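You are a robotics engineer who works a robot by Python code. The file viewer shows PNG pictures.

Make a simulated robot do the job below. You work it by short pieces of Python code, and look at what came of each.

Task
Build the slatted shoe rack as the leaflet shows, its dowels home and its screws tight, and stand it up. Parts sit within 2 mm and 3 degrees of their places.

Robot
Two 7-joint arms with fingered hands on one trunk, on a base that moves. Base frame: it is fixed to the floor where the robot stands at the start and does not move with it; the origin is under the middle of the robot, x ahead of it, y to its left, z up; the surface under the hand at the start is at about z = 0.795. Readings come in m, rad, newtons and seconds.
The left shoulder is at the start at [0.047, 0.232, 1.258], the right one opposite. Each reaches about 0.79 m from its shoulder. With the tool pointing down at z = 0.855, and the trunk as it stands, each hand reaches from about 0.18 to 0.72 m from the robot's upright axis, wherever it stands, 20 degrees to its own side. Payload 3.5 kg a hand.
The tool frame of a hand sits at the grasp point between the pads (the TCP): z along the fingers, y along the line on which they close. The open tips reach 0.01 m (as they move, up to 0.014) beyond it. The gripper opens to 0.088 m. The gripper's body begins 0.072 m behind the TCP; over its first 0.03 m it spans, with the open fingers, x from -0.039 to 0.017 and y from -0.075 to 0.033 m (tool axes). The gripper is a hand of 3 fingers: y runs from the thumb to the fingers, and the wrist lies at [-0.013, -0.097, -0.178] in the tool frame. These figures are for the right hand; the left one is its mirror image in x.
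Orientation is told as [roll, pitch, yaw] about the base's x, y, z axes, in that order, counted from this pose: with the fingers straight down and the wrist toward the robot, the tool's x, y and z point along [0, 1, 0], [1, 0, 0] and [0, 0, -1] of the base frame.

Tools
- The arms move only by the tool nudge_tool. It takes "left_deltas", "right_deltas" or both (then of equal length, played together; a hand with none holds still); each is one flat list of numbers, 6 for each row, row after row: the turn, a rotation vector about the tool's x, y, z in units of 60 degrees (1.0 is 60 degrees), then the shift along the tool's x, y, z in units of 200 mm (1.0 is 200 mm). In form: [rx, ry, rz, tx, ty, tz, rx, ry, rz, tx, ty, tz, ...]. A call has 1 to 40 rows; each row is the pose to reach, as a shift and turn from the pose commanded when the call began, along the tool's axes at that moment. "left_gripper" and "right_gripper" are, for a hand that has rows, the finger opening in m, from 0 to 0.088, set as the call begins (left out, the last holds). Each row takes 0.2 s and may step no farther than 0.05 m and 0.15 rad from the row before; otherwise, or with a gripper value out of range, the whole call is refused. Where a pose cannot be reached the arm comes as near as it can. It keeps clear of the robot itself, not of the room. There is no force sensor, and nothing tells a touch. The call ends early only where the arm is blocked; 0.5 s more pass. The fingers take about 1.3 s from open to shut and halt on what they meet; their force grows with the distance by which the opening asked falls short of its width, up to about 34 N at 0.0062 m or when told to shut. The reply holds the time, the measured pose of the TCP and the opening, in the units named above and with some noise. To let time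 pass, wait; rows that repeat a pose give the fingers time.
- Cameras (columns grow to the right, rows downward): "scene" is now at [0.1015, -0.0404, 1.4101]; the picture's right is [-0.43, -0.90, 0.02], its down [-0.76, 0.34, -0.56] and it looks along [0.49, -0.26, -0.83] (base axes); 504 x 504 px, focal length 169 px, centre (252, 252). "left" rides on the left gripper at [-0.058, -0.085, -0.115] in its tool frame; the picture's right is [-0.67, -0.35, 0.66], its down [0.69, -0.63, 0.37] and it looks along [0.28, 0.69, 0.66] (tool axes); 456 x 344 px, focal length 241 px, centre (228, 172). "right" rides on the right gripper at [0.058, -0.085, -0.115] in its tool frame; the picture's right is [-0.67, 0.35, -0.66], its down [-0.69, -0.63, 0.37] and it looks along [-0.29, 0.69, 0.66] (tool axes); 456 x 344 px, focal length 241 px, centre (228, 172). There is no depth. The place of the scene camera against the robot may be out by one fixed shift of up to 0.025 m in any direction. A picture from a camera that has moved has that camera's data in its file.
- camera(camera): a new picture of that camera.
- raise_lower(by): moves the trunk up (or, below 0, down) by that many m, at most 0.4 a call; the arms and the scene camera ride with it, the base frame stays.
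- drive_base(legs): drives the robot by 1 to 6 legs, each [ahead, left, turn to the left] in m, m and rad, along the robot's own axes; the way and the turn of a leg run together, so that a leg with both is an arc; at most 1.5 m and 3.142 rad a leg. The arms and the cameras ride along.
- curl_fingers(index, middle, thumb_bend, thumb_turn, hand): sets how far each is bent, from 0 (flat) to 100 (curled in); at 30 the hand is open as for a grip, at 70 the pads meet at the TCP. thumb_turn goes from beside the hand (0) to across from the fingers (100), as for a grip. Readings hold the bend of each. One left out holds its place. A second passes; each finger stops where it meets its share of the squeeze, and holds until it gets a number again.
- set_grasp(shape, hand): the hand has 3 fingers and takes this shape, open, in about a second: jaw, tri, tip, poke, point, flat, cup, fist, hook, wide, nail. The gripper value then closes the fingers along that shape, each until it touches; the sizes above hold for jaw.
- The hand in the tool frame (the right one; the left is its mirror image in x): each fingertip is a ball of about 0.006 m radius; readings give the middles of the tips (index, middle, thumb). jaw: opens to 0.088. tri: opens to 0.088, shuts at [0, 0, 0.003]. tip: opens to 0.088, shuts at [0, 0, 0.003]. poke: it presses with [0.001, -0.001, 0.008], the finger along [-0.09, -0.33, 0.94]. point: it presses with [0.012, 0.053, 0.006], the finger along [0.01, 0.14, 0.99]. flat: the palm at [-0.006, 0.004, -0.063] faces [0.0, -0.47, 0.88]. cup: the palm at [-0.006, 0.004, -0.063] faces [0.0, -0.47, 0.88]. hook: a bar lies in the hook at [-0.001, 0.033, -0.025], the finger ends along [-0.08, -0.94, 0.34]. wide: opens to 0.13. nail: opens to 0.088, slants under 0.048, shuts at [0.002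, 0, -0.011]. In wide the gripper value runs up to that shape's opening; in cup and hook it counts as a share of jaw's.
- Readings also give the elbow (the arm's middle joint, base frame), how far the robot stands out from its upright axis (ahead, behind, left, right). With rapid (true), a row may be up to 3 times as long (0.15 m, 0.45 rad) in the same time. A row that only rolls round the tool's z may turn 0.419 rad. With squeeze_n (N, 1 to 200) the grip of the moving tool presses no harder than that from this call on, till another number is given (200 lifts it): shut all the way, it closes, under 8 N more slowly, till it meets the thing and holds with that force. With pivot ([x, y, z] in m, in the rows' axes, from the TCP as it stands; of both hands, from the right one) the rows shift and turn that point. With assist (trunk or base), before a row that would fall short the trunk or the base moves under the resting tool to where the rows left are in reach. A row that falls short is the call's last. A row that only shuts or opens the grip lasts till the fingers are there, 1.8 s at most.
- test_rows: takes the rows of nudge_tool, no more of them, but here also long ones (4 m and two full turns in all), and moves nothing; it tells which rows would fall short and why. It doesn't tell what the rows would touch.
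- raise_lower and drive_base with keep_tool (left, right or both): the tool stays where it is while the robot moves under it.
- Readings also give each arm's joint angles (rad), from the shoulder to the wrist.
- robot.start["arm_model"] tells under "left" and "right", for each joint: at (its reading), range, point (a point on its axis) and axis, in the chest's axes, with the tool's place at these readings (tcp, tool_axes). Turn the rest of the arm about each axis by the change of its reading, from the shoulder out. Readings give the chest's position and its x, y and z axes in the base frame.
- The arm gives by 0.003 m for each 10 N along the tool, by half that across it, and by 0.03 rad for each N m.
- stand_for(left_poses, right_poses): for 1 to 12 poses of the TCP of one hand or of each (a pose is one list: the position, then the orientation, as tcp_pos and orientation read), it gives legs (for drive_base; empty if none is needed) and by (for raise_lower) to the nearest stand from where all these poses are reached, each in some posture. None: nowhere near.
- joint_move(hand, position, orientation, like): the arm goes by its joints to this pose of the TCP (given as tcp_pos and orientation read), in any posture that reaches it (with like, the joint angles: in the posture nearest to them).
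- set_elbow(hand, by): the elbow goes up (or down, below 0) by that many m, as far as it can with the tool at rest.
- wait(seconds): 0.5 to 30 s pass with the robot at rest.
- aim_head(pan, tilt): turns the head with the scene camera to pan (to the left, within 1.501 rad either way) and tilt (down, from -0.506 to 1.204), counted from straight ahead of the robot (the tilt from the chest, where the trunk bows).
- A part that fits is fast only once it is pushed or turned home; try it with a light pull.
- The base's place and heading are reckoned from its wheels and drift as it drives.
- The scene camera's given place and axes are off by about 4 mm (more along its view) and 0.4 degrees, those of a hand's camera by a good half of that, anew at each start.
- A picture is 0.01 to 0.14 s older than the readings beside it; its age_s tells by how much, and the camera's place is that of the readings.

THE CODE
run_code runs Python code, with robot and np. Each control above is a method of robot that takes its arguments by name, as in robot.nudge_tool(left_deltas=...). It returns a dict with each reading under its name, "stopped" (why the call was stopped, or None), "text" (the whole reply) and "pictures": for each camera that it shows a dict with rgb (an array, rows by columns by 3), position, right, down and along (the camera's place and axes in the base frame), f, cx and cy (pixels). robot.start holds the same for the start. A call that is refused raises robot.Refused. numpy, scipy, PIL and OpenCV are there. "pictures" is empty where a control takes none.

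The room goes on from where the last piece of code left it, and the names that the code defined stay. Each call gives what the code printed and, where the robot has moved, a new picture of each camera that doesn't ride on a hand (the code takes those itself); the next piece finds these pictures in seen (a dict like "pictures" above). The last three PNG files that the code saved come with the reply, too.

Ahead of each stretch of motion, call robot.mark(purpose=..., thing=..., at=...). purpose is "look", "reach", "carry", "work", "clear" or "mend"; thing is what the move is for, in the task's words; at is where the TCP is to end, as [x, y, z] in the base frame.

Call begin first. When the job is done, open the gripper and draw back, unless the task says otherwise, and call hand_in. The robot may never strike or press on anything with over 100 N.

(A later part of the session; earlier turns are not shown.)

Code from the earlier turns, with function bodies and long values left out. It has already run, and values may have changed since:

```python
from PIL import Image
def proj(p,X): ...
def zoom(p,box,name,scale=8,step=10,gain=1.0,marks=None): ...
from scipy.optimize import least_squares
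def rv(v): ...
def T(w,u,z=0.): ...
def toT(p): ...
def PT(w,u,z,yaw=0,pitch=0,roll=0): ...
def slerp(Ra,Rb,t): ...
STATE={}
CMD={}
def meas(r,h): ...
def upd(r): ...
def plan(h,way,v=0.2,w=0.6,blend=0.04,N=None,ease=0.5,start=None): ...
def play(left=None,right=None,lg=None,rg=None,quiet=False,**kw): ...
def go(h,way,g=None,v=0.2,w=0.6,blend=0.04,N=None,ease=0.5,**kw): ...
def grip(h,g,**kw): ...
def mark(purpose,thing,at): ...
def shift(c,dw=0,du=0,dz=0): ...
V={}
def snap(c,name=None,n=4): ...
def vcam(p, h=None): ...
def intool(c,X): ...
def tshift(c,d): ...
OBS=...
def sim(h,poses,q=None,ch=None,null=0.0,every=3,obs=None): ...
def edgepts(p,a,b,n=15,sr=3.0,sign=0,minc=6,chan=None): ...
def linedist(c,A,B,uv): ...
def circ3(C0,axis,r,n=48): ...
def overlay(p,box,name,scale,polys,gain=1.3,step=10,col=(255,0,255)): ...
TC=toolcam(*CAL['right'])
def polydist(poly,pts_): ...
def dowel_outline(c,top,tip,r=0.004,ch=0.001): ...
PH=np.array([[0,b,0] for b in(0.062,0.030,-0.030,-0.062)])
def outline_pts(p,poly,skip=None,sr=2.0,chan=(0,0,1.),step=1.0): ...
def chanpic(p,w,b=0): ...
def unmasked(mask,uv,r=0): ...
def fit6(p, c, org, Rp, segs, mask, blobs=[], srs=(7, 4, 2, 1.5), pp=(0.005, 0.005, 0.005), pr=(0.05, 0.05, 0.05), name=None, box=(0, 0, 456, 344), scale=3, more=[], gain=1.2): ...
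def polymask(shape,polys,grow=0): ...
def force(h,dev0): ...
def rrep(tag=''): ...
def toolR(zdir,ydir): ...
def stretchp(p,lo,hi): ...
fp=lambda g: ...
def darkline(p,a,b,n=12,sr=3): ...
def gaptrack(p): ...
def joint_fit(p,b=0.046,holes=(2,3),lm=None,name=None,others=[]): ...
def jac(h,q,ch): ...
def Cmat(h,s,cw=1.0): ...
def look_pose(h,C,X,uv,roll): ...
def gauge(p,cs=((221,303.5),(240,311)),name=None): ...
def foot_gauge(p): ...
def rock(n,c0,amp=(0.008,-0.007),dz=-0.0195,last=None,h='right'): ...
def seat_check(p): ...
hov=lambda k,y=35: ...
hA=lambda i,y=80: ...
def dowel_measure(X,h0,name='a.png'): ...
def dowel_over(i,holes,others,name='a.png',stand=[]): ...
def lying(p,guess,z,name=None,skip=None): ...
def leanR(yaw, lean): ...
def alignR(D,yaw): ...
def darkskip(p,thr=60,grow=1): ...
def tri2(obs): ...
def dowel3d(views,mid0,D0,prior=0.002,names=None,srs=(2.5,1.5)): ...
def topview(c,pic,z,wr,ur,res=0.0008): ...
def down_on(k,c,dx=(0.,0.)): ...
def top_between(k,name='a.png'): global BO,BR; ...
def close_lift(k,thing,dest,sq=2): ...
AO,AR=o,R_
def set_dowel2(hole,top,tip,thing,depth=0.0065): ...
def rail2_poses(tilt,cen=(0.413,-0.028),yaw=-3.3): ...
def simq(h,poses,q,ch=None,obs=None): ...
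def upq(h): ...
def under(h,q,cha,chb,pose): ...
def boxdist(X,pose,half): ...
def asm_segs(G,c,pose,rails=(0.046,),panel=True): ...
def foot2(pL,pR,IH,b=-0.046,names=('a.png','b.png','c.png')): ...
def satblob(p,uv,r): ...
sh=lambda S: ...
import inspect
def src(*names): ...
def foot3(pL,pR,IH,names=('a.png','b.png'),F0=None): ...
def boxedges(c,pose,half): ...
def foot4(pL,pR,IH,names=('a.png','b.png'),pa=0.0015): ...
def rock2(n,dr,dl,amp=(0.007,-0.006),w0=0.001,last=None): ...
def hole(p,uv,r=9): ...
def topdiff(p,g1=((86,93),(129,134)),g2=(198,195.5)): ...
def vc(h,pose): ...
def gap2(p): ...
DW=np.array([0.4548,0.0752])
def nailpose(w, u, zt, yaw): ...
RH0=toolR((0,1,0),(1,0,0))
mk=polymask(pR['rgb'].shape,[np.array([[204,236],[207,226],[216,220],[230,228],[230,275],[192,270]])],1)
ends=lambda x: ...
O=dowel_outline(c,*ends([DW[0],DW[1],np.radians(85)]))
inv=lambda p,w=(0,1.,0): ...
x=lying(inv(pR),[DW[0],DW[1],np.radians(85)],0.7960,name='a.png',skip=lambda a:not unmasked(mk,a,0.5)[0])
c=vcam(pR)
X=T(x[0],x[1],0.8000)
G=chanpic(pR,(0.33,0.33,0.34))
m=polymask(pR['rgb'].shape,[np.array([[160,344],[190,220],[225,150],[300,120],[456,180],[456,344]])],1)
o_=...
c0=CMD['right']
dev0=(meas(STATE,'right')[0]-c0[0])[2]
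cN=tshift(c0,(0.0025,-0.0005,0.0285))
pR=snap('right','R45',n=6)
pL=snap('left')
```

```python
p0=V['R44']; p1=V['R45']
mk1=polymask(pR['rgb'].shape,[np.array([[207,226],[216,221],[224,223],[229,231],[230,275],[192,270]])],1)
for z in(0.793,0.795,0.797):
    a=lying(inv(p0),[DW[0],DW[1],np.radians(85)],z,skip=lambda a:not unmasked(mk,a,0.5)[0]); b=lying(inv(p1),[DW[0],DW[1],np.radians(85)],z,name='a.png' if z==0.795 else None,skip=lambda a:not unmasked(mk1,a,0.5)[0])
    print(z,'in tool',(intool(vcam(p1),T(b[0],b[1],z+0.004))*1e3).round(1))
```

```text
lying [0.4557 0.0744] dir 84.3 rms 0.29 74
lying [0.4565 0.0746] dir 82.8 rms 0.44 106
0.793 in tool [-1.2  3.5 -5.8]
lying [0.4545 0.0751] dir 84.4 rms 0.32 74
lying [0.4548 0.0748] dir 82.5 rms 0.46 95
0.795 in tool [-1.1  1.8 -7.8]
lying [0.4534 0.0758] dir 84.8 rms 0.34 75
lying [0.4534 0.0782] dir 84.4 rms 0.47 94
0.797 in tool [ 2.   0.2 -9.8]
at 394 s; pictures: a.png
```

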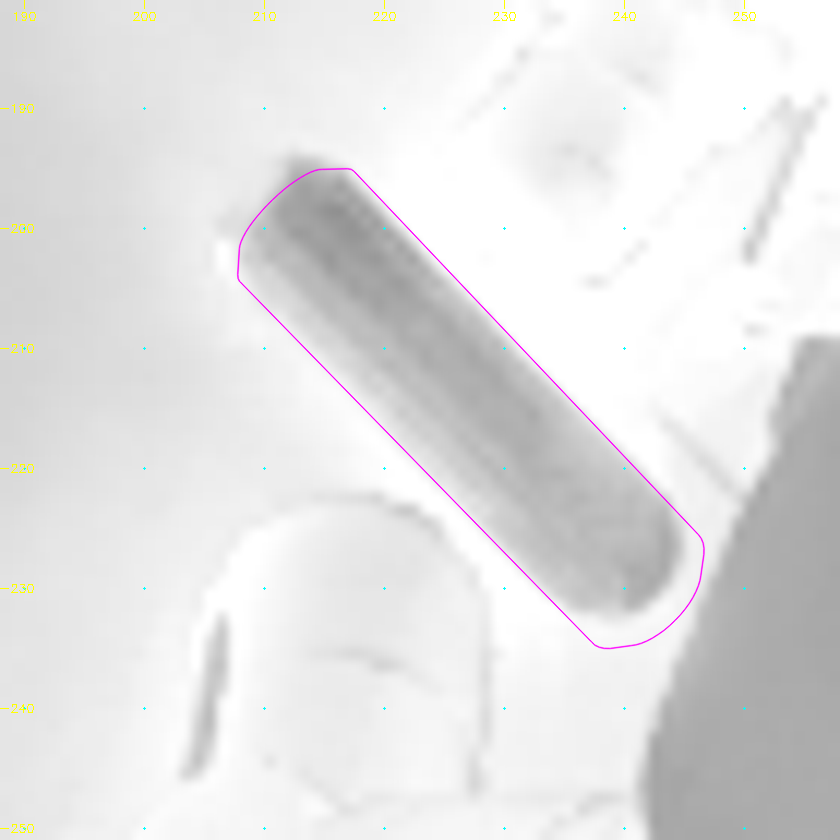

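```python
go('right',[tshift(cN,(0,0.0015,0.0025))],N=1); print('F',force('right',dev0),STATE['right_fingertips'])
grip('right',0.0,squeeze_n=5); print(STATE['right_fingertips'])
pR=snap('right','R46',n=4); a=zoom(pR,(190,180,260,250),None,8,10,1.8,marks=[proj(TC,np.array(t)) for t in STATE['right_fingertips']]); Image.fromarray(a).save('a.png')
```

```text
right t=394.8 T [0.4552 0.0758 0.7898] rpy [-0.3 -0.1 -4.8] dev mm [-0.6  0.2  1.3] deg [-0.3  -0.09  0.23] grip 0.0187 elb [ 0.37 -0.14  1.17] q [ 1.84  0.46 -2.08  1.66  1.34 -1.3   2.65] 
F 5.6666666666660435 [[0.0018, 0.0139, -0.011], [-0.0062, -0.0025, -0.0389], [0.0022, -0.0164, -0.0123]]
right t=395.5 T [0.4577 0.074  0.7898] rpy [-0.2 -0.2 -4.8] dev mm [ 1.8 -1.6  1.3] deg [-0.19 -0.21  0.17] grip 0.0098 elb [ 0.37 -0.14  1.17] q [ 1.84  0.46 -2.08  1.66  1.34 -1.3   2.65] 
[[0.0033, 0.0084, -0.011], [-0.0062, -0.0025, -0.0389], [0.0018, -0.0112, -0.0119]]
at 395 s; pictures: scene, a.png
```

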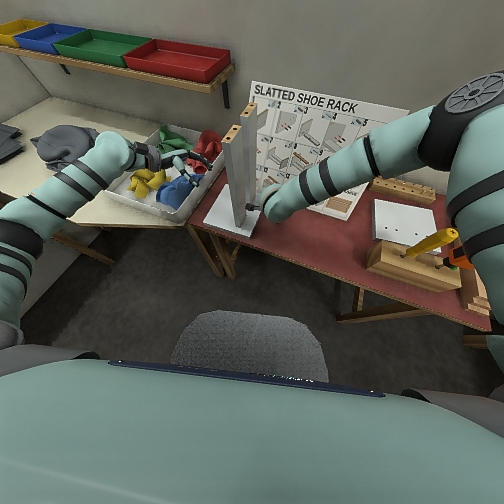

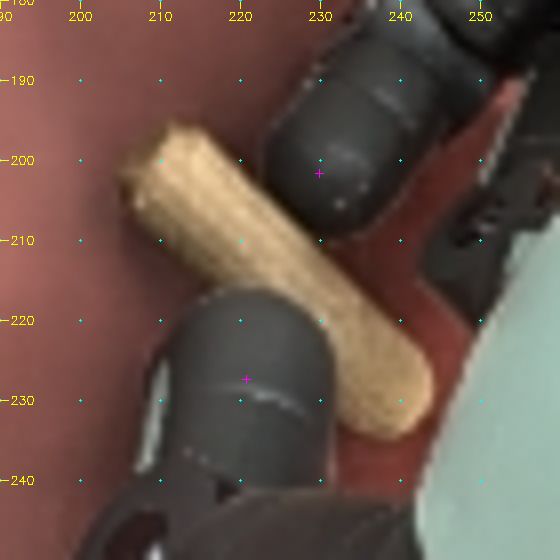

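```python
H4=[AO+AR@(PH[i]+[0,0,0.28]) for i in range(4)]
mark('carry','dowel (to the far rail\'s free end)',H4[3]+[0,0,0.011])
c0=CMD['right']; play(right=[shift(c0,dz=0.008*k) for k in(1,2,3)]); print(STATE['right_fingertips'])
pR=snap('right','R47',n=4); b=zoom(pR,(190,180,260,250),None,8,10,1.8,marks=[proj(TC,np.array(t)) for t in STATE['right_fingertips']]); Image.fromarray(np.hstack([a,b])).save('a.png')
pL=snap('left'); zoom(pL,(345,175,405,235),'b.png',14,10,1.6)
```

```text
right t=397.2 T [0.4555 0.0761 0.8118] rpy [-0.5 -0.1 -4.8] dev mm [-0.4  0.5 -0.7] deg [-0.47 -0.07  0.17] grip 0.0036 elb [ 0.36 -0.14  1.19] q [ 1.88  0.49 -2.06  1.7   1.39 -1.32  2.63] 
[[0.003, 0.0062, -0.0098], [-0.0075, -0.0036, -0.047], [0.0025, -0.0089, -0.0121]]
at 397 s; pictures: scene, a.png, b.png
```

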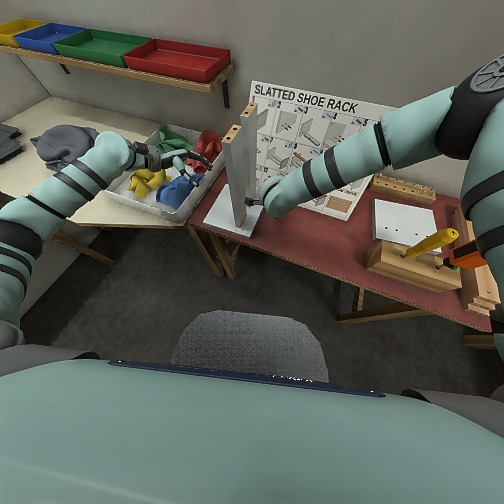

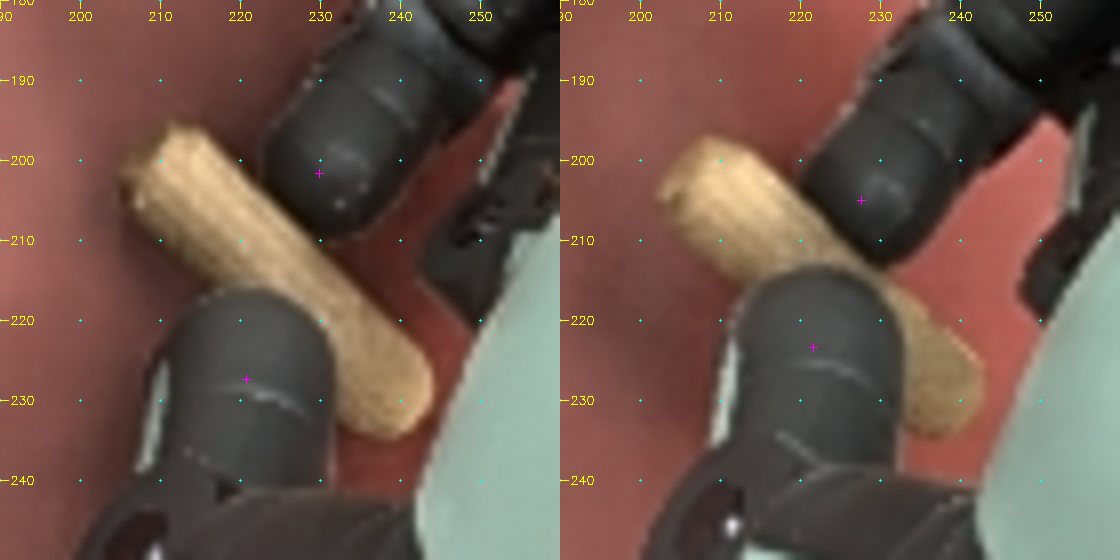

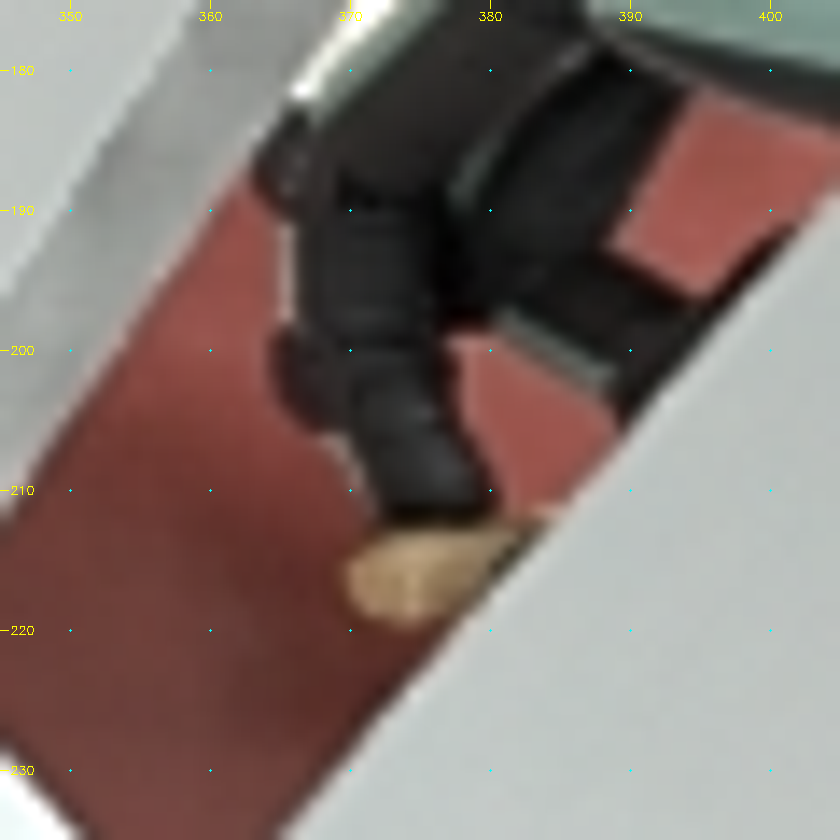

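```python
upd(robot.wait(seconds=1.0)); print(STATE['right_fingertips'],STATE['right_grip_width'])
pR=snap('right','R48',n=4); c_=zoom(pR,(190,180,260,250),None,8,10,1.8,marks=[proj(TC,np.array(t)) for t in STATE['right_fingertips']]); Image.fromarray(np.hstack([b,c_])).save('a.png')
```

```text
[[0.003, 0.0062, -0.0098], [-0.0075, -0.0036, -0.047], [0.0025, -0.0089, -0.0121]] 0.0036
at 398 s; pictures: scene, a.png
```

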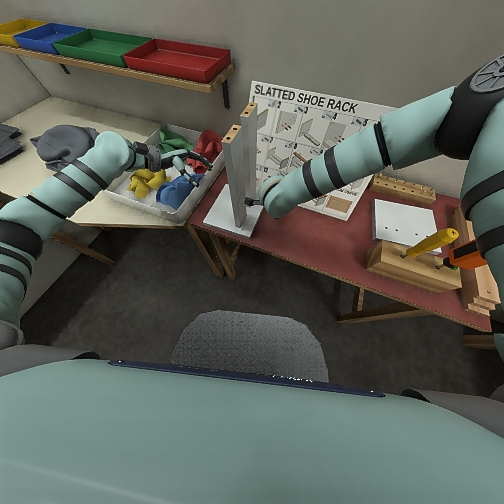

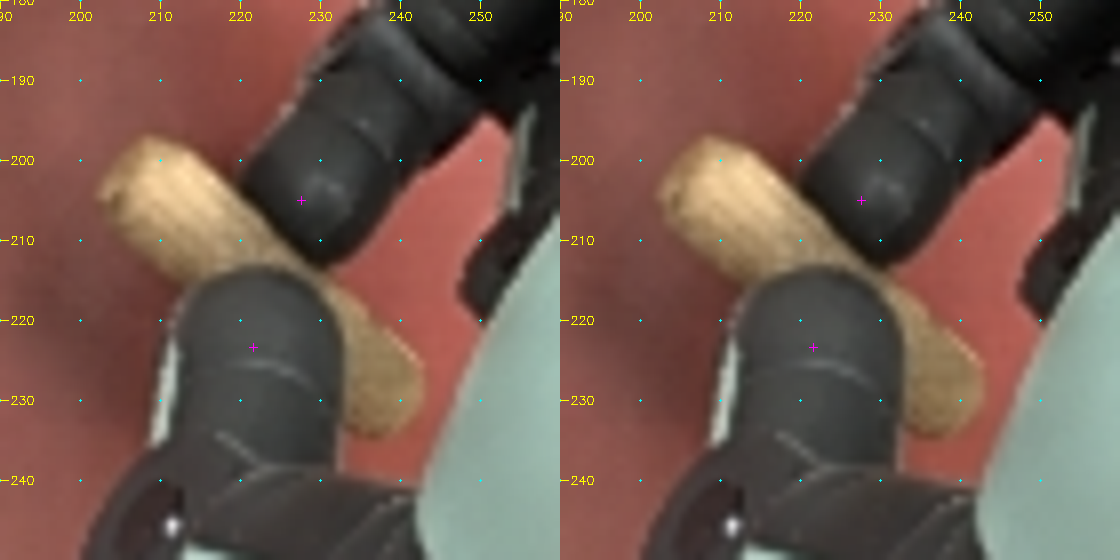

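```python
Rh=rv([0,0,np.radians(30)])@RH0; R0_=CMD['right'][1]
way=[(T(0.455,0.065,0.88),slerp(R0_,Rh,0.5))]
ps=plan('right',way,v=0.1,w=0.45); print(len(ps),simq('right',ps,np.array(STATE['right_joint angles'])))
play(right=ps); print(STATE['right_fingertips'])
pR=snap('right','R49',n=4); d_=zoom(pR,(190,180,260,250),None,8,10,1.8,marks=[proj(TC,np.array(t)) for t in STATE['right_fingertips']]); Image.fromarray(np.hstack([c_,d_])).save('a.png')
```

```text
12 (array([ 1.56404408,  1.08187756, -1.77778542,  1.94951442,  0.51547171,
       -0.47835978,  2.59106904]), {'e': 0.0, 'm': 0.362, 'yellow': 0.071, 'orange': 0.085, 'rail1': 0.013, 'tray': 0.222, 'rail1b': 0.02, 'r1top': 0.088, 'rail2': 0.06, 'rail2b': 0.083, 'leaf': 0.044, 'body': 0.263}, array([ 0.36, -0.33,  1.16]))
right t=401.1 T [0.4554 0.0637 0.8787] rpy [45.   7.5 12.3] dev mm [ 0.4 -1.3 -1.3] deg [-0.01  0.21 -0.2 ] grip 0.0043 elb [ 0.36 -0.33  1.16] q [ 1.56  1.09 -1.76  1.96  0.55 -0.5   2.57] 
[[0.0031, 0.0061, -0.011], [-0.0068, -0.0025, -0.0471], [0.0017, -0.01, -0.0117]]
at 401 s; pictures: scene, a.png
```

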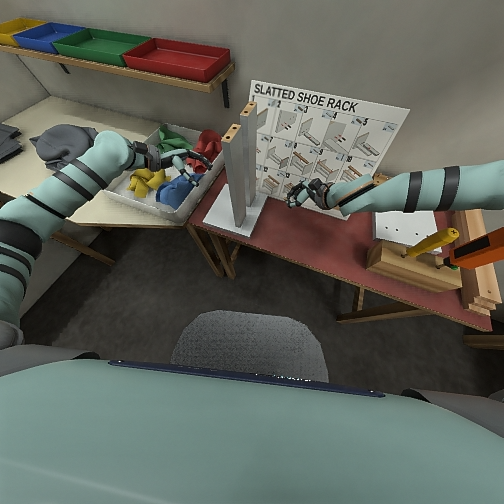

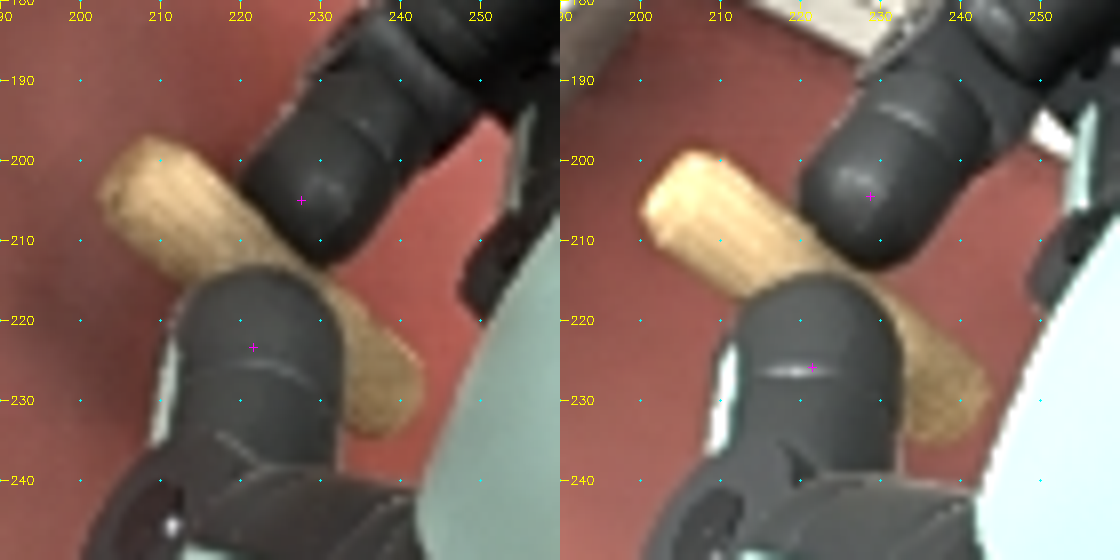

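```python
tipT=np.array([-0.0145,-0.0015,-0.0065])
hv=(H4[3]+[0,0,0.014]-Rh@tipT,Rh)
wayR=[(T(0.465,0.085,1.06),slerp(CMD['right'][1],Rh,0.8)),(hv[0]+T(0,-0.05,0.012),Rh),hv]
psR=plan('right',wayR,v=0.12,w=0.45); print(len(psR),toT(hv[0])); q=sim('right',psR,every=3)
for yw in(-20,-45,-70):
    LT=PT(0.465,0.285,1.135,yw); psL=plan('left',[LT],N=len(psR)); c=vc('left',LT)
    print(yw,simq('left',psL,np.array(STATE['left_joint angles'])),toT(c['position']).round(3),proj(c,H4[3]).round(),proj(c,H4[3]+[0,0,0.045]).round())
```

```text
16 [0.48506607 0.1961829  1.12102078]
0 [0.455 0.066 0.885] e0.000 [ 1.55  1.1  -1.75  1.95  0.53 -0.47  2.56] m0.44 elb [ 0.36 -0.33  1.15] {'yellow': 0.064, 'orange': 0.079, 'rail1': 0.128, 'tray': 0.292, 'rail1b': 0.108, 'r1top': 0.156, 'rail2': 0.097, 'rail2b': 0.103, 'leaf': 0.064, 'body': 0.286}
3 [0.459 0.072 0.945] e0.000 [ 1.53  1.18 -1.65  1.95  0.47 -0.2   2.54] m0.46 elb [ 0.35 -0.35  1.16] {'yellow': 0.068, 'orange': 0.078, 'rail1': 0.125, 'tray': 0.298, 'rail1b': 0.104, 'r1top': 0.162, 'rail2': 0.091, 'rail2b': 0.096, 'leaf': 0.086, 'body': 0.301}
6 [0.463 0.08  1.016] e0.000 [ 1.46  1.23 -1.48  1.9   0.42  0.07  2.52] m0.48 elb [ 0.34 -0.37  1.15] {'yellow': 0.072, 'orange': 0.073, 'rail1': 0.122, 'tray': 0.318, 'rail1b': 0.099, 'r1top': 0.113, 'rail2': 0.083, 'rail2b': 0.087, 'leaf': 0.11, 'body': 0.314}
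9 [0.471 0.104 1.082] e0.000 [ 1.45  1.17 -1.36  1.8   0.44  0.23  2.52] m0.48 elb [ 0.35 -0.35  1.15] {'yellow': 0.085, 'orange': 0.076, 'rail1': 0.114, 'tray': 0.333, 'rail1b': 0.085, 'r1top': 0.079, 'rail2': 0.061, 'rail2b': 0.062, 'leaf': 0.122, 'body': 0.329}
12 [0.484 0.156 1.127] e0.000 [ 1.52  1.01 -1.33  1.63  0.46  0.28  2.55] m0.45 elb [ 0.37 -0.31  1.15] {'yellow': 0.101, 'orange': 0.083, 'rail1': 0.108, 'tray': 0.326, 'rail1b': 0.071, 'r1top': 0.068, 'rail2': 0.036, 'rail2b': 0.029, 'leaf': 0.126, 'body': 0.352}
15 [0.485 0.196 1.121] e0.000 [ 1.53  0.88 -1.32  1.53  0.47  0.24  2.54] m0.46 elb [ 0.38 -0.27  1.14] {'yellow': 0.092, 'orange': 0.09, 'rail1': 0.097, 'tray': 0.294, 'rail1b': 0.063, 'r1top': 0.06, 'rail2': 0.023, 'rail2b': 0.011, 'leaf': 0.122, 'body': 0.358}
-20 (array([ 1.6814064 ,  0.98610992, -0.91471743,  1.4565433 ,  2.00850323,
       -1.60288452,  0.69922595]), {'e': 0.0, 'm': 0.584, 'yellow': 0.562, 'orange': 0.626, 'rail1': 0.114, 'tray': 0.047, 'rail1b': 0.094, 'r1top': 0.091, 'rail2': 0.078, 'rail2b': 0.08, 'leaf': 0.146, 'body': 0.331}, array([0.14, 0.45, 1.2 ])) [0.366 0.262 1.247] [318. 110.] [290.  74.]
-45 (array([ 1.63481423,  0.89530509, -0.78491874,  1.25415417,  2.2529618 ,
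       -1.74114177,  0.20329264]), {'e': 0.0, 'm': 0.579, 'yellow': 0.553, 'orange': 0.614, 'rail1': 0.119, 'tray': 0.047, 'rail1b': 0.094, 'r1top': 0.091, 'rail2': 0.077, 'rail2b': 0.072, 'leaf': 0.146, 'body': 0.353}, array([0.16, 0.44, 1.18])) [0.366 0.306 1.247] [272. 120.] [242.  91.]
-70 (array([ 1.68069081,  0.75520141, -0.71876576,  0.9495301 ,  2.52519181,
       -2.06375478, -0.15638806]), {'e': 0.0, 'm': 0.337, 'yellow': 0.545, 'orange': 0.606, 'rail1': 0.119, 'tray': 0.047, 'rail1b': 0.091, 'r1top': 0.09, 'rail2': 0.07, 'rail2b': 0.067, 'leaf': 0.146, 'body': 0.383}, array([0.19, 0.4 , 1.18])) [0.384 0.346 1.247] [237. 143.] [204. 121.]
at 401 s; pictures: none, as the robot has not moved
```

```python
LT=PT(0.465,0.285,1.135,-20); psL=plan('left',[LT],N=len(psR))
play(left=psL,right=psR,lg=0.013); print(STATE['right_fingertips'])
pR=snap('right','R50',n=6); pL=snap('left','L22',n=6)
e_=zoom(pR,(130,170,270,290),'a.png',7,10,1.5,marks=[proj(vcam(pR),H4[3]),proj(vcam(pR),H4[2])]); zoom(pL,(250,30,390,170),'b.png',7,10,1.4,marks=[proj(vcam(pL),H4[3]),proj(vcam(pL),H4[2])])
```

```text
left t=405.3 T [0.4651 0.285  1.1355] rpy [ -0.1   0.1 -20. ] dev mm [0.1 0.  0.5] deg [-0.03  0.07  0.04] grip 0.0138 elb [0.14 0.45 1.2 ] q [ 1.68  1.   -0.92  1.47  2.02 -1.6   0.7 ] 
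right t=405.3 T [0.4849 0.1972 1.1198] rpy [89.8  0.1 29.9] dev mm [-0.1  1.  -1.2] deg [-0.17 -0.03 -0.05] grip 0.002 elb [ 0.38 -0.27  1.14] q [ 1.54  0.88 -1.32  1.54  0.49  0.23  2.53] 
[[0.0035, 0.0052, -0.0109], [-0.0068, -0.0025, -0.0471], [0.0019, -0.0086, -0.0111]]
at 405 s; pictures: scene, a.png, b.png
```

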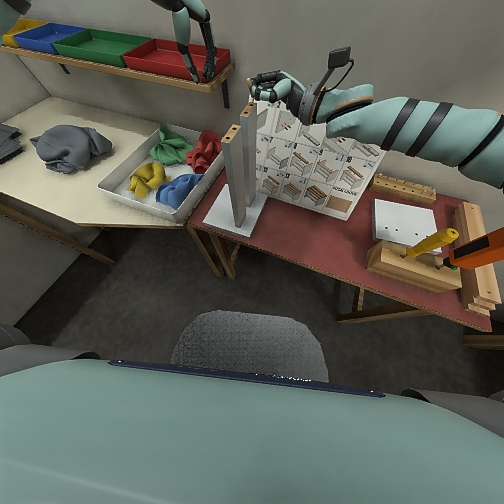

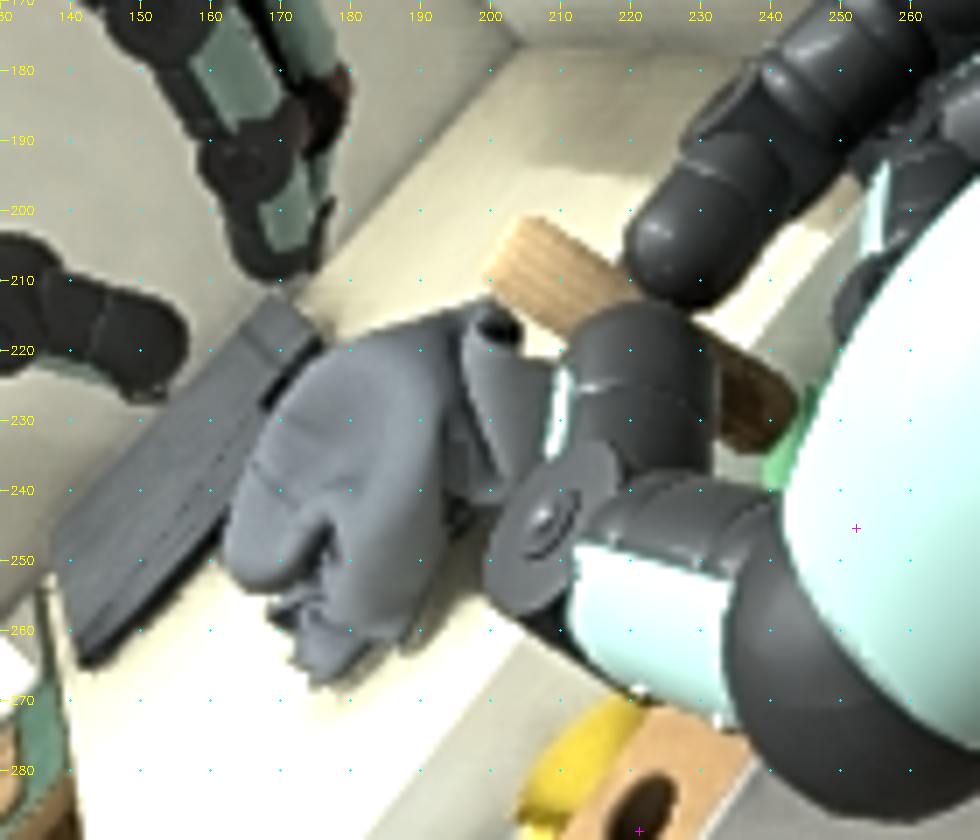

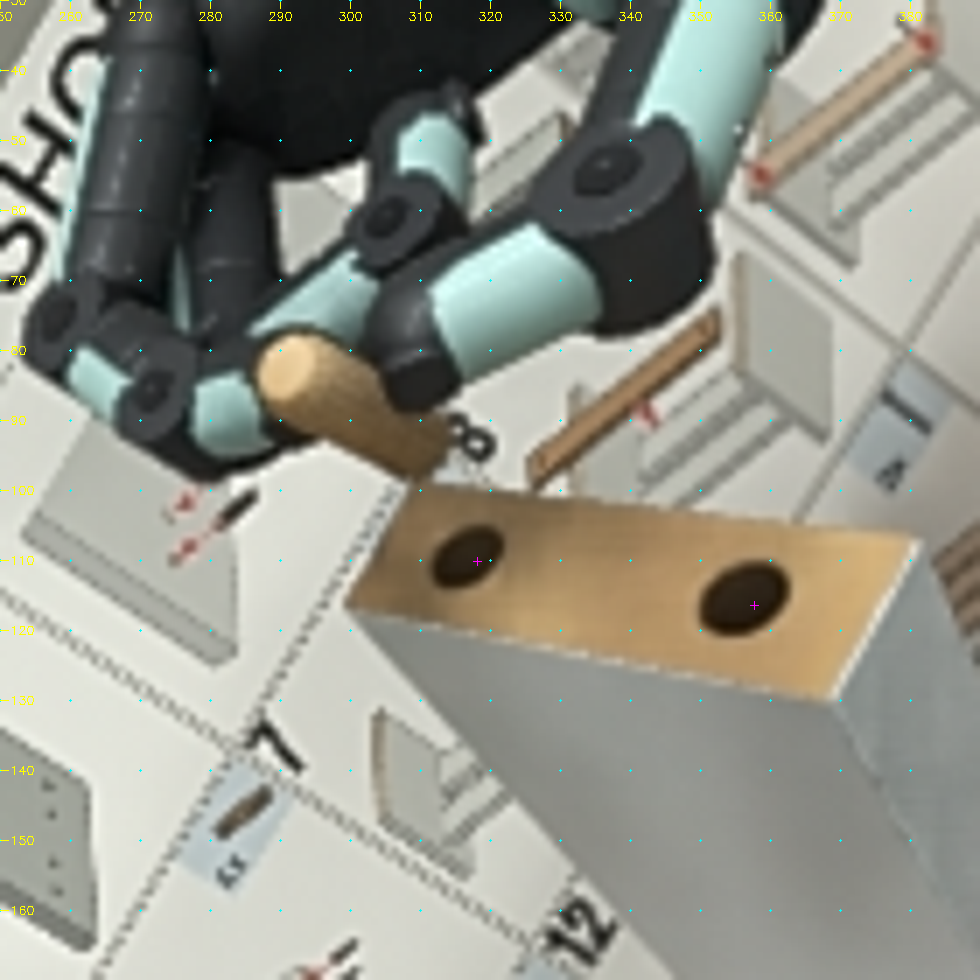

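```python
cR_=vcam(pR); cL_=vcam(pL); tR,RtR=cR_['tool']
hL=[hole(pL,(317,109.5),9),hole(pL,(356,115.5),10)]; hR=hole(pR,(222,286),9); print(hL,hR)
mR=polymask(pR['rgb'].shape,[np.array([[211,219],[217,213],[219,203],[230,190],[245,200],[232,214],[233,240],[210,240]]),np.array([[192,213],[201,212.5],[205,221],[195,225]])],1)
mL=polymask(pL['rgb'].shape,[np.array([[302,74],[316,74],[316,86],[311,89],[303,86]]),np.array([[284,76],[296,73],[290,78],[286,82]]),np.array([[286,91],[296,94],[286,98]]),np.array([[307,99],[320,99],[320,103],[305,103]]),np.array([[314,88],[322,88],[322,97],[314.5,97]])],0)
def shiftc(c,d): q=dict(c); q['position']=c['position']+d; return q
mid0=tR+RtR@np.array([0.001,-0.0017,-0.006])
def unpack(x):
    D=np.array([0,0,1.])+T(x[3],x[4],0); D/=np.linalg.norm(D); m_=mid0+x[:3]; return m_+0.015*D,m_-0.015*D,shiftc(cL_,x[5:8]),x[8:11]
def out2(c,a,b): return dowel_outline(c,a,b,r=0.0039,ch=0.0012)
ptsR=np.array([[207,200.7],[213,204.5],[218,208],[234,217.5],[240,222],[243.7,228],[238,234.6],[233.5,233],[201,212],[206,215],[210,217.5],[199,209],[201.5,204.5],[204.5,201]])
ptsL=np.array([[286.7,84],[288.5,79.5],[293,77.3],[298,78.8],[301.5,81.5],[288.5,89],[296,93],[302,96],[307,98.5],[312.5,96.5],[314,92]])
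x=np.zeros(11)
def resid(x,ER,EL):
    a,b,cl,dh=unpack(x); pin=RtR.T@((a+b)/2-tR); Dt=RtR.T@(a-b)/0.03; pin=pin+Dt*(0.0027-pin[0])/Dt[0]
    return np.r_[polydist(out2(cR_,a,b),ER)/0.5,polydist(out2(cl,a,b),EL)/0.5,(proj(cl,H4[3]+dh)-hL[0])/0.15,(proj(cl,H4[2]+dh)-hL[1])/0.15,(proj(cR_,H4[2]+dh)-hR)/0.3,x[5:8]/0.002,dh/0.002,(pin[1]+0.0017)/0.0006]
s=least_squares(resid,x,args=(ptsR,ptsL),loss='soft_l1',x_scale=[1e-3]*3+[.03]*2+[1e-3]*6); x=s.x
for it in range(2):
    a,b,cl,dh=unpack(x)
    ER=outline_pts(pR,out2(cR_,a,b),sr=1.5,skip=lambda a:not unmasked(mR,a,0.5)[0]); EL=outline_pts(pL,out2(cl,a,b),sr=1.5,skip=lambda a:not unmasked(mL,a,0.5)[0])
    s=least_squares(resid,x,args=(np.vstack([ER,ptsR]),np.vstack([EL,ptsL])),loss='soft_l1',x_scale=[1e-3]*3+[.03]*2+[1e-3]*6); x=s.x
a,b,cl,dh=unpack(x); sd=np.sqrt(np.diag(np.linalg.inv(s.jac.T@s.jac)))
print('lean of top toward w,u deg',np.degrees(x[3:5]).round(1),np.degrees(sd[3:5]).round(1),'cam off',toT(x[5:8]*1e3).round(1),'hole off',toT(dh*1e3).round(1),'rms',s.fun.std().round(2))
print('tip-hole',toT((b-H4[3]-dh)*1e3).round(1),'top in tool',(intool(cR_,a)*1e3).round(1),'tip in tool',(intool(cR_,b)*1e3).round(1))
overlay(pR,(190,190,255,245),'a.png',14,[out2(cR_,a,b)]+list(ER),gain=1.3); overlay(pL,(275,65,335,125),'b.png',14,[out2(cl,a,b),proj(cl,circ3(H4[3]+dh,[0,0,1],0.004))]+list(EL),gain=1.4)
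```

```text
[array([316.72824555, 109.5785655 ]), array([356.35686952, 115.5829169 ])] [221.41854133 286.95693814]
lean of top toward w,u deg [-8.2 18.7] [0.4 0.6] cam off [ 0.5  2.4 -3.1] hole off [ 0.6  3.  -1.2] rms 0.91
tip-hole [ 1.3 -4.3 14.3] top in tool [14.1  0.2  0.4] tip in tool [-14.2  -0.9  -9.6]
at 405 s; pictures: a.png, b.png
```

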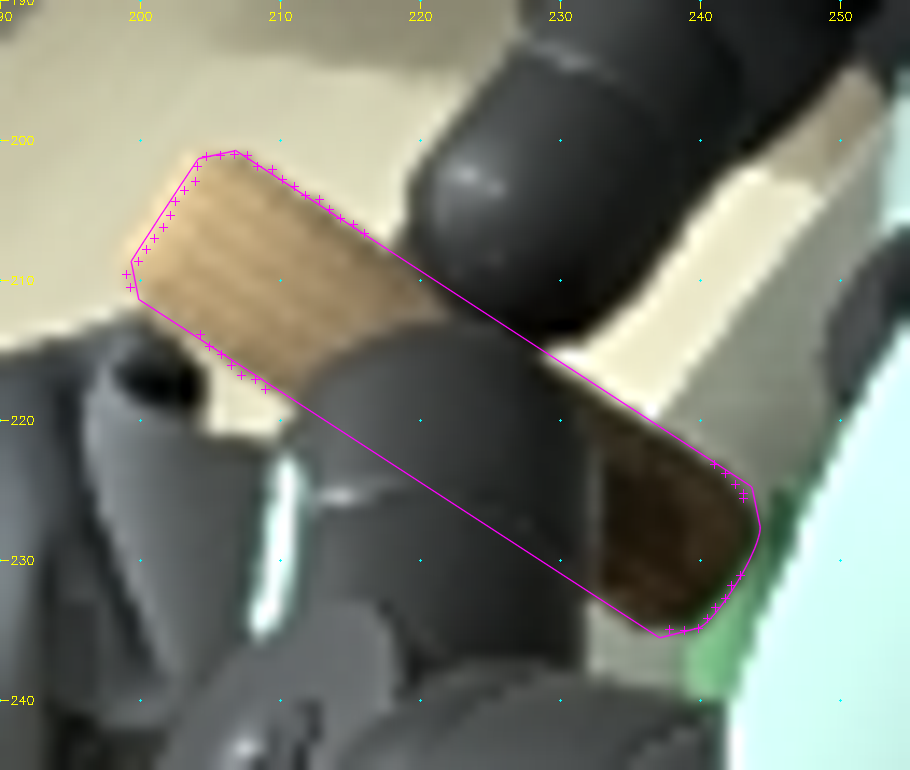

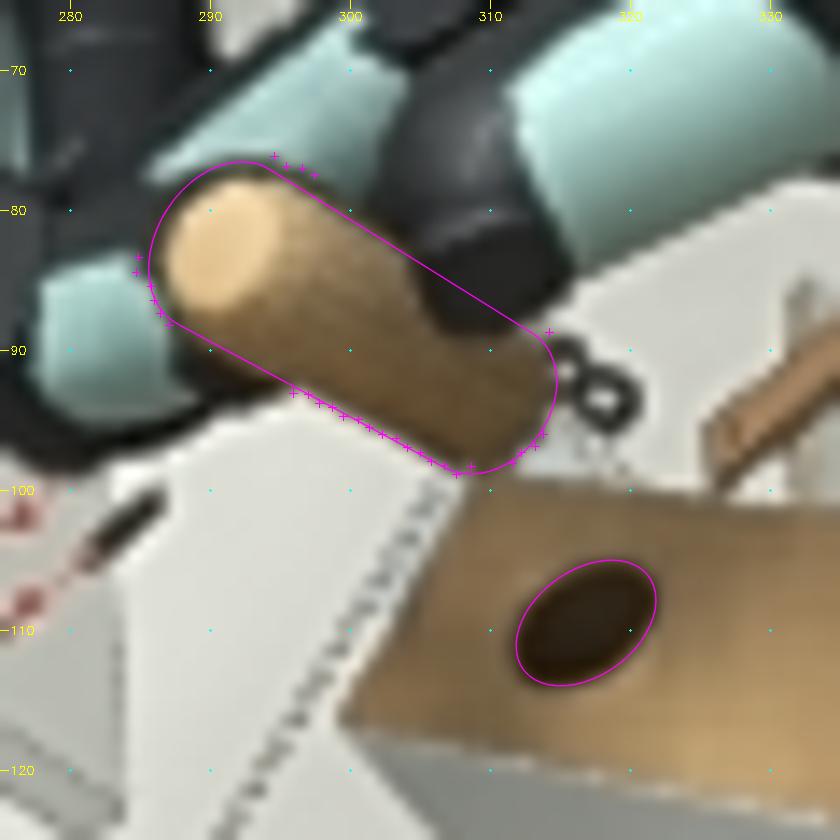

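```python
def upright_move(a,b,holeW,h,k=1.0):
    c0=CMD['right']; tR,RtR=vcam(pR)['tool']; D=(a-b)/np.linalg.norm(a-b); ax=np.cross(D,[0,0,1.]); M=rv(ax/np.linalg.norm(ax)*np.arccos(D[2])*k)
    bt=RtR.T@(b-tR); b0=c0[0]+c0[1]@bt; R1=M@c0[1]
    return (b0+(holeW+[0,0,h]-b)-R1@bt,R1)
tg=upright_move(a,b,H4[3]+dh,0.0035,k=0.97)
ps=plan('right',[tg],v=0.05,w=0.4); print(len(ps)); q=sim('right',ps,every=9)
```

```text
7
0 [0.485 0.196 1.121] e0.000 [ 1.52  0.87 -1.31  1.52  0.48  0.25  2.52] m0.48 elb [ 0.38 -0.27  1.13] {'yellow': 0.088, 'orange': 0.087, 'rail1': 0.097, 'tray': 0.294, 'rail1b': 0.063, 'r1top': 0.059, 'rail2': 0.023, 'rail2b': 0.011, 'leaf': 0.121, 'body': 0.36}
6 [0.486 0.196 1.113] e0.000 [ 1.22  0.69 -1.    1.45  0.49  0.37  2.33] m0.67 elb [ 0.36 -0.25  1.04] {'yellow': 0.011, 'orange': 0.046, 'rail1': 0.093, 'tray': 0.284, 'rail1b': 0.058, 'r1top': 0.052, 'rail2': 0.018, 'rail2b': 0.003, 'leaf': 0.106, 'body': 0.367}
at 405 s; pictures: none, as the robot has not moved
```

```python
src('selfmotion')
q0=np.array(STATE['right_joint angles'])
hw=H4[3]+dh
for daz in(-10,0,8,15):
    M=rv([0,0,np.radians(daz)]); piv=hw+[0,0,0.0035]+(CMD['right'][0]-vcam(pR)['tool'][0])
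    t2=(piv+M@(tg[0]-piv),M@tg[1]); ps=plan('right',[t2],v=0.05,w=0.4); r_=simq('right',ps,q0,obs={k:OBS[k] for k in('yellow','orange')}); print(daz,r_[0].round(2),r_[1:])
```

```text
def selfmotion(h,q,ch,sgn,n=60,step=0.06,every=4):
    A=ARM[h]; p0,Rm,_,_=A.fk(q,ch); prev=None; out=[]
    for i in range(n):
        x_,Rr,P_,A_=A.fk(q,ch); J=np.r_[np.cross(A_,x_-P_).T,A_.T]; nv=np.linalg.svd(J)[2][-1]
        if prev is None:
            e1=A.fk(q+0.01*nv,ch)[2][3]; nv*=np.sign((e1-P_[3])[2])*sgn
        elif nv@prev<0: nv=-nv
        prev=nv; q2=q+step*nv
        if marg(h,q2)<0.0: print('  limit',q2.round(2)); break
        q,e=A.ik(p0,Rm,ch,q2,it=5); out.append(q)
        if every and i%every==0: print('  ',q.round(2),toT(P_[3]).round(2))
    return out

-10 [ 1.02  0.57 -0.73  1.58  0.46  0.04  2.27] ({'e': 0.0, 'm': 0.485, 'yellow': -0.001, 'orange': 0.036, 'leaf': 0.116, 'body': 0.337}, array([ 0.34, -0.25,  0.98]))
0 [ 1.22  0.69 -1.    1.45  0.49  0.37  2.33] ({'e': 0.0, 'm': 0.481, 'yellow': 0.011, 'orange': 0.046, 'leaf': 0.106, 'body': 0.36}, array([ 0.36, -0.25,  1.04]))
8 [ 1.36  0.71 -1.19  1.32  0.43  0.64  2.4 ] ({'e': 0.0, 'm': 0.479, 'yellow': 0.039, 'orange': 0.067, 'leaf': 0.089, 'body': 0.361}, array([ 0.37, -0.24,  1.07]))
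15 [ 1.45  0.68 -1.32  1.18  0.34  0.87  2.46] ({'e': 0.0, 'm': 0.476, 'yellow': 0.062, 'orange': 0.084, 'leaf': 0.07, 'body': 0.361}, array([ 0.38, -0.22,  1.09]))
at 405 s; pictures: none, as the robot has not moved
```

```python
M=rv([0,0,np.radians(10)]); t2=(piv+M@(tg[0]-piv),M@tg[1]); ps=plan('right',[t2],v=0.05,w=0.45)
play(right=ps); print(STATE['right_fingertips'])
pR=snap('right','R51',n=6); pL=snap('left','L23',n=6)
zoom(pR,(180,180,270,300),'a.png',8,10,1.3); zoom(pL,(275,65,345,135),'b.png',13,10,1.4)
```

```text
right t=407.6 T [0.4849 0.1955 1.1116] rpy [108.9  -2.1  39.5] dev mm [-0.2  0.1 -1. ] deg [ 0.   -0.07 -0.14] grip 0.0008 elb [ 0.37 -0.24  1.08] q [ 1.36  0.7  -1.19  1.3   0.37  0.68  2.44] 
[[0.0035, 0.0052, -0.0109], [-0.0065, -0.0019, -0.0463], [0.0017, -0.0082, -0.0116]]
at 408 s; pictures: scene, a.png, b.png
```

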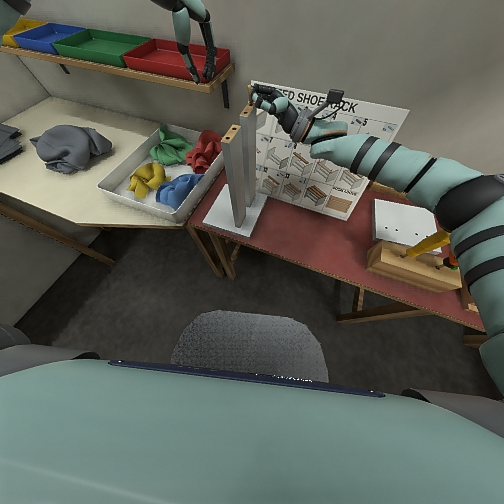

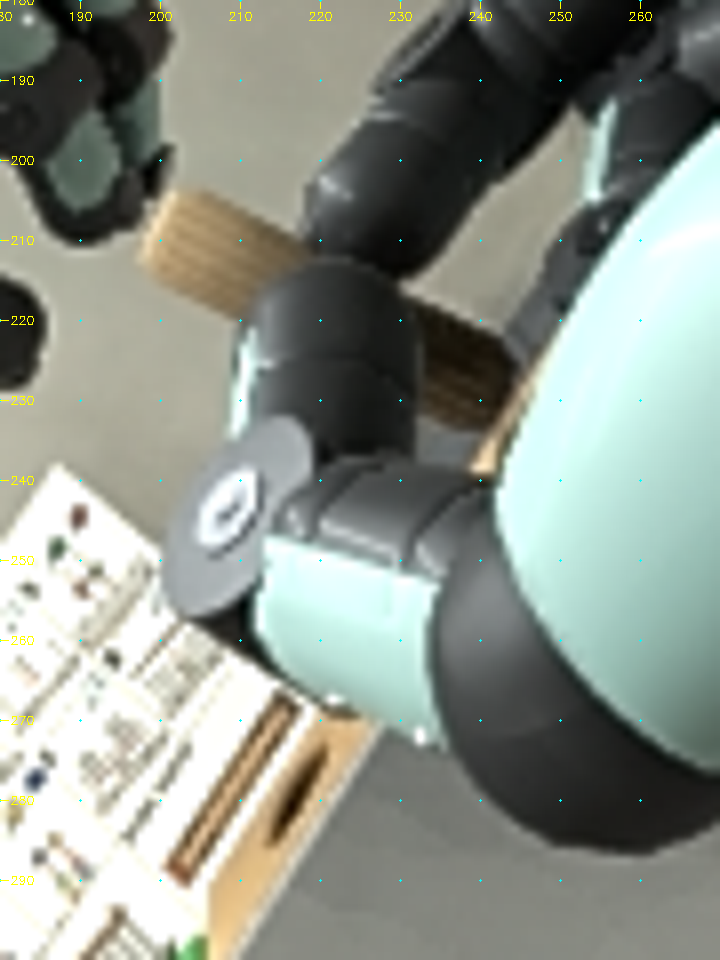

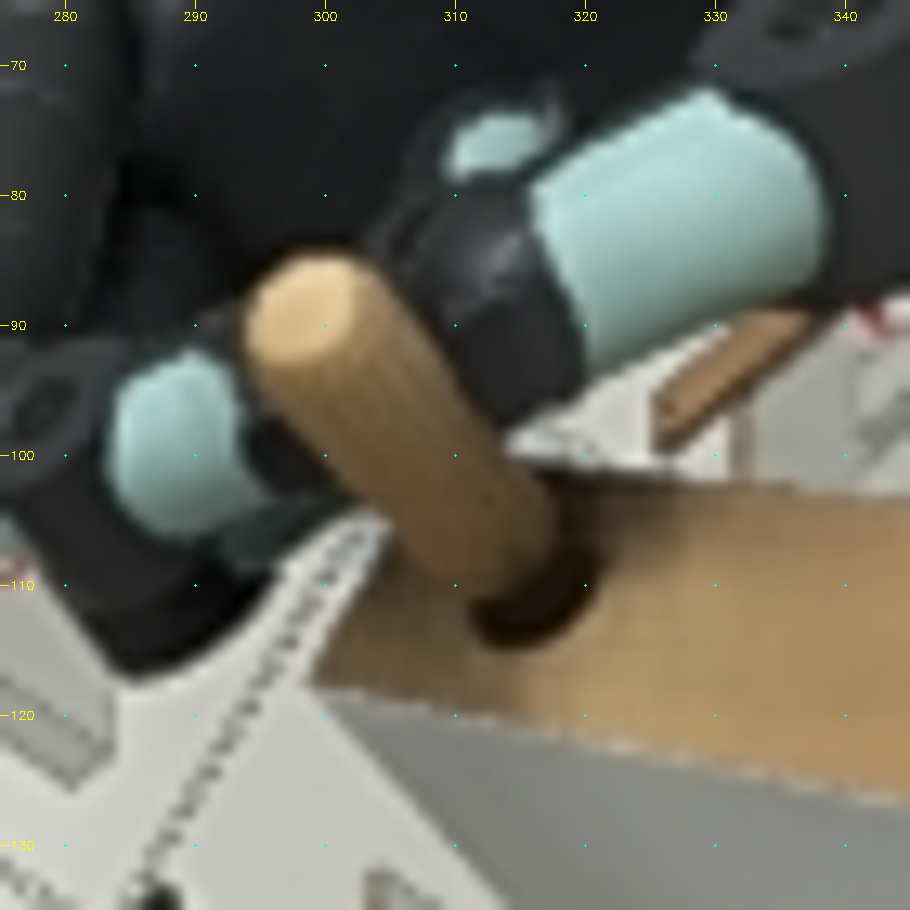

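```python
cR_=vcam(pR); cL_=vcam(pL); tR,RtR=cR_['tool']
hLn=hole(pL,(356,115.5),10); hR=hole(pR,(217.3,279.5),8); print(hLn,hL[1],hR)
ptsR=np.array([[203.5,203.2],[197.5,212.3],[200.5,207],[206,204],[212,206.5],[218,209.3],[230,215.3],[236,218],[242,221],[200,215],[208,219.3],[233,231.5],[239,233.8]])
ptsL=np.array([[293.8,91],[295.3,86.5],[300,84.4],[304,86],[308,91.5],[312,97],[316,102.5],[317.8,106],[315.5,110],[311,111],[307,109],[303,104],[298,97]])
eR=edgepts(pR,(227,272),(211,298),12,2.5)
mid0=tR+RtR@np.array([0.0,-0.0005,-0.0045]); hL0=hL[0]+(hLn-hL[1])
def resid(x,ER,EL):
    a,b,cl,dh=unpack(x); pin=RtR.T@((a+b)/2-tR); Dt=RtR.T@(a-b)/0.03; pin=pin+Dt*(0.0027-pin[0])/Dt[0]
    return np.r_[polydist(out2(cR_,a,b),ER)/0.5,polydist(out2(cl,a,b),EL)/0.5,(proj(cl,a)-[298.3,89])/0.3,(proj(cl,H4[3]+dh)-hL0)/0.15,(proj(cl,H4[2]+dh)-hLn)/0.15,(proj(cR_,H4[2]+dh)-hR)/0.3,
      linedist(cR_,H4[2]+dh+AR@np.array([-0.0087,0.013,0]),H4[3]+dh+AR@np.array([-0.0087,-0.013,0]),eR)/1.0,x[5:8]/0.002,dh/0.002,(pin[1]+0.0015)/0.0008]
s=least_squares(resid,np.zeros(11),args=(ptsR,ptsL),loss='soft_l1',x_scale=[1e-3]*3+[.03]*2+[1e-3]*6); x=s.x
a,b,cl,dh=unpack(x); sd=np.sqrt(np.diag(np.linalg.inv(s.jac.T@s.jac)))
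print('lean of top toward w,u deg',np.degrees(x[3:5]).round(1),np.degrees(sd[3:5]).round(1),'cam off',toT(x[5:8]*1e3).round(1),'hole off',toT(dh*1e3).round(1),'rms',s.fun.std().round(2))
print('tip-hole',toT((b-H4[3]-dh)*1e3).round(1),'top in tool',(intool(cR_,a)*1e3).round(1),'tip in tool',(intool(cR_,b)*1e3).round(1))
overlay(pR,(190,190,255,300),'a.png',9,[out2(cR_,a,b),proj(cR_,circ3(H4[2]+dh,[0,0,1],0.004)),proj(cR_,circ3(H4[3]+dh,[0,0,1],0.004))]+list(eR),gain=1.3); overlay(pL,(280,70,340,130),'b.png',14,[out2(cl,a,b),proj(cl,circ3(H4[3]+dh,[0,0,1],0.004))],gain=1.5)
```

```text
[355.76900086 116.60423441] [356.35686952 115.5829169 ] [217.66598956 279.02250283]
lean of top toward w,u deg [-8.6  5.4] [0.5 0.8] cam off [ 0.4 -1.4 -1.7] hole off [ 1.1 -0.4 -0.5] rms 0.61
tip-hole [ 1.4 -0.3  3.4] top in tool [13.6 -1.6  1.5] tip in tool [-12.8  -1.1 -12.7]
at 408 s; pictures: a.png, b.png
```

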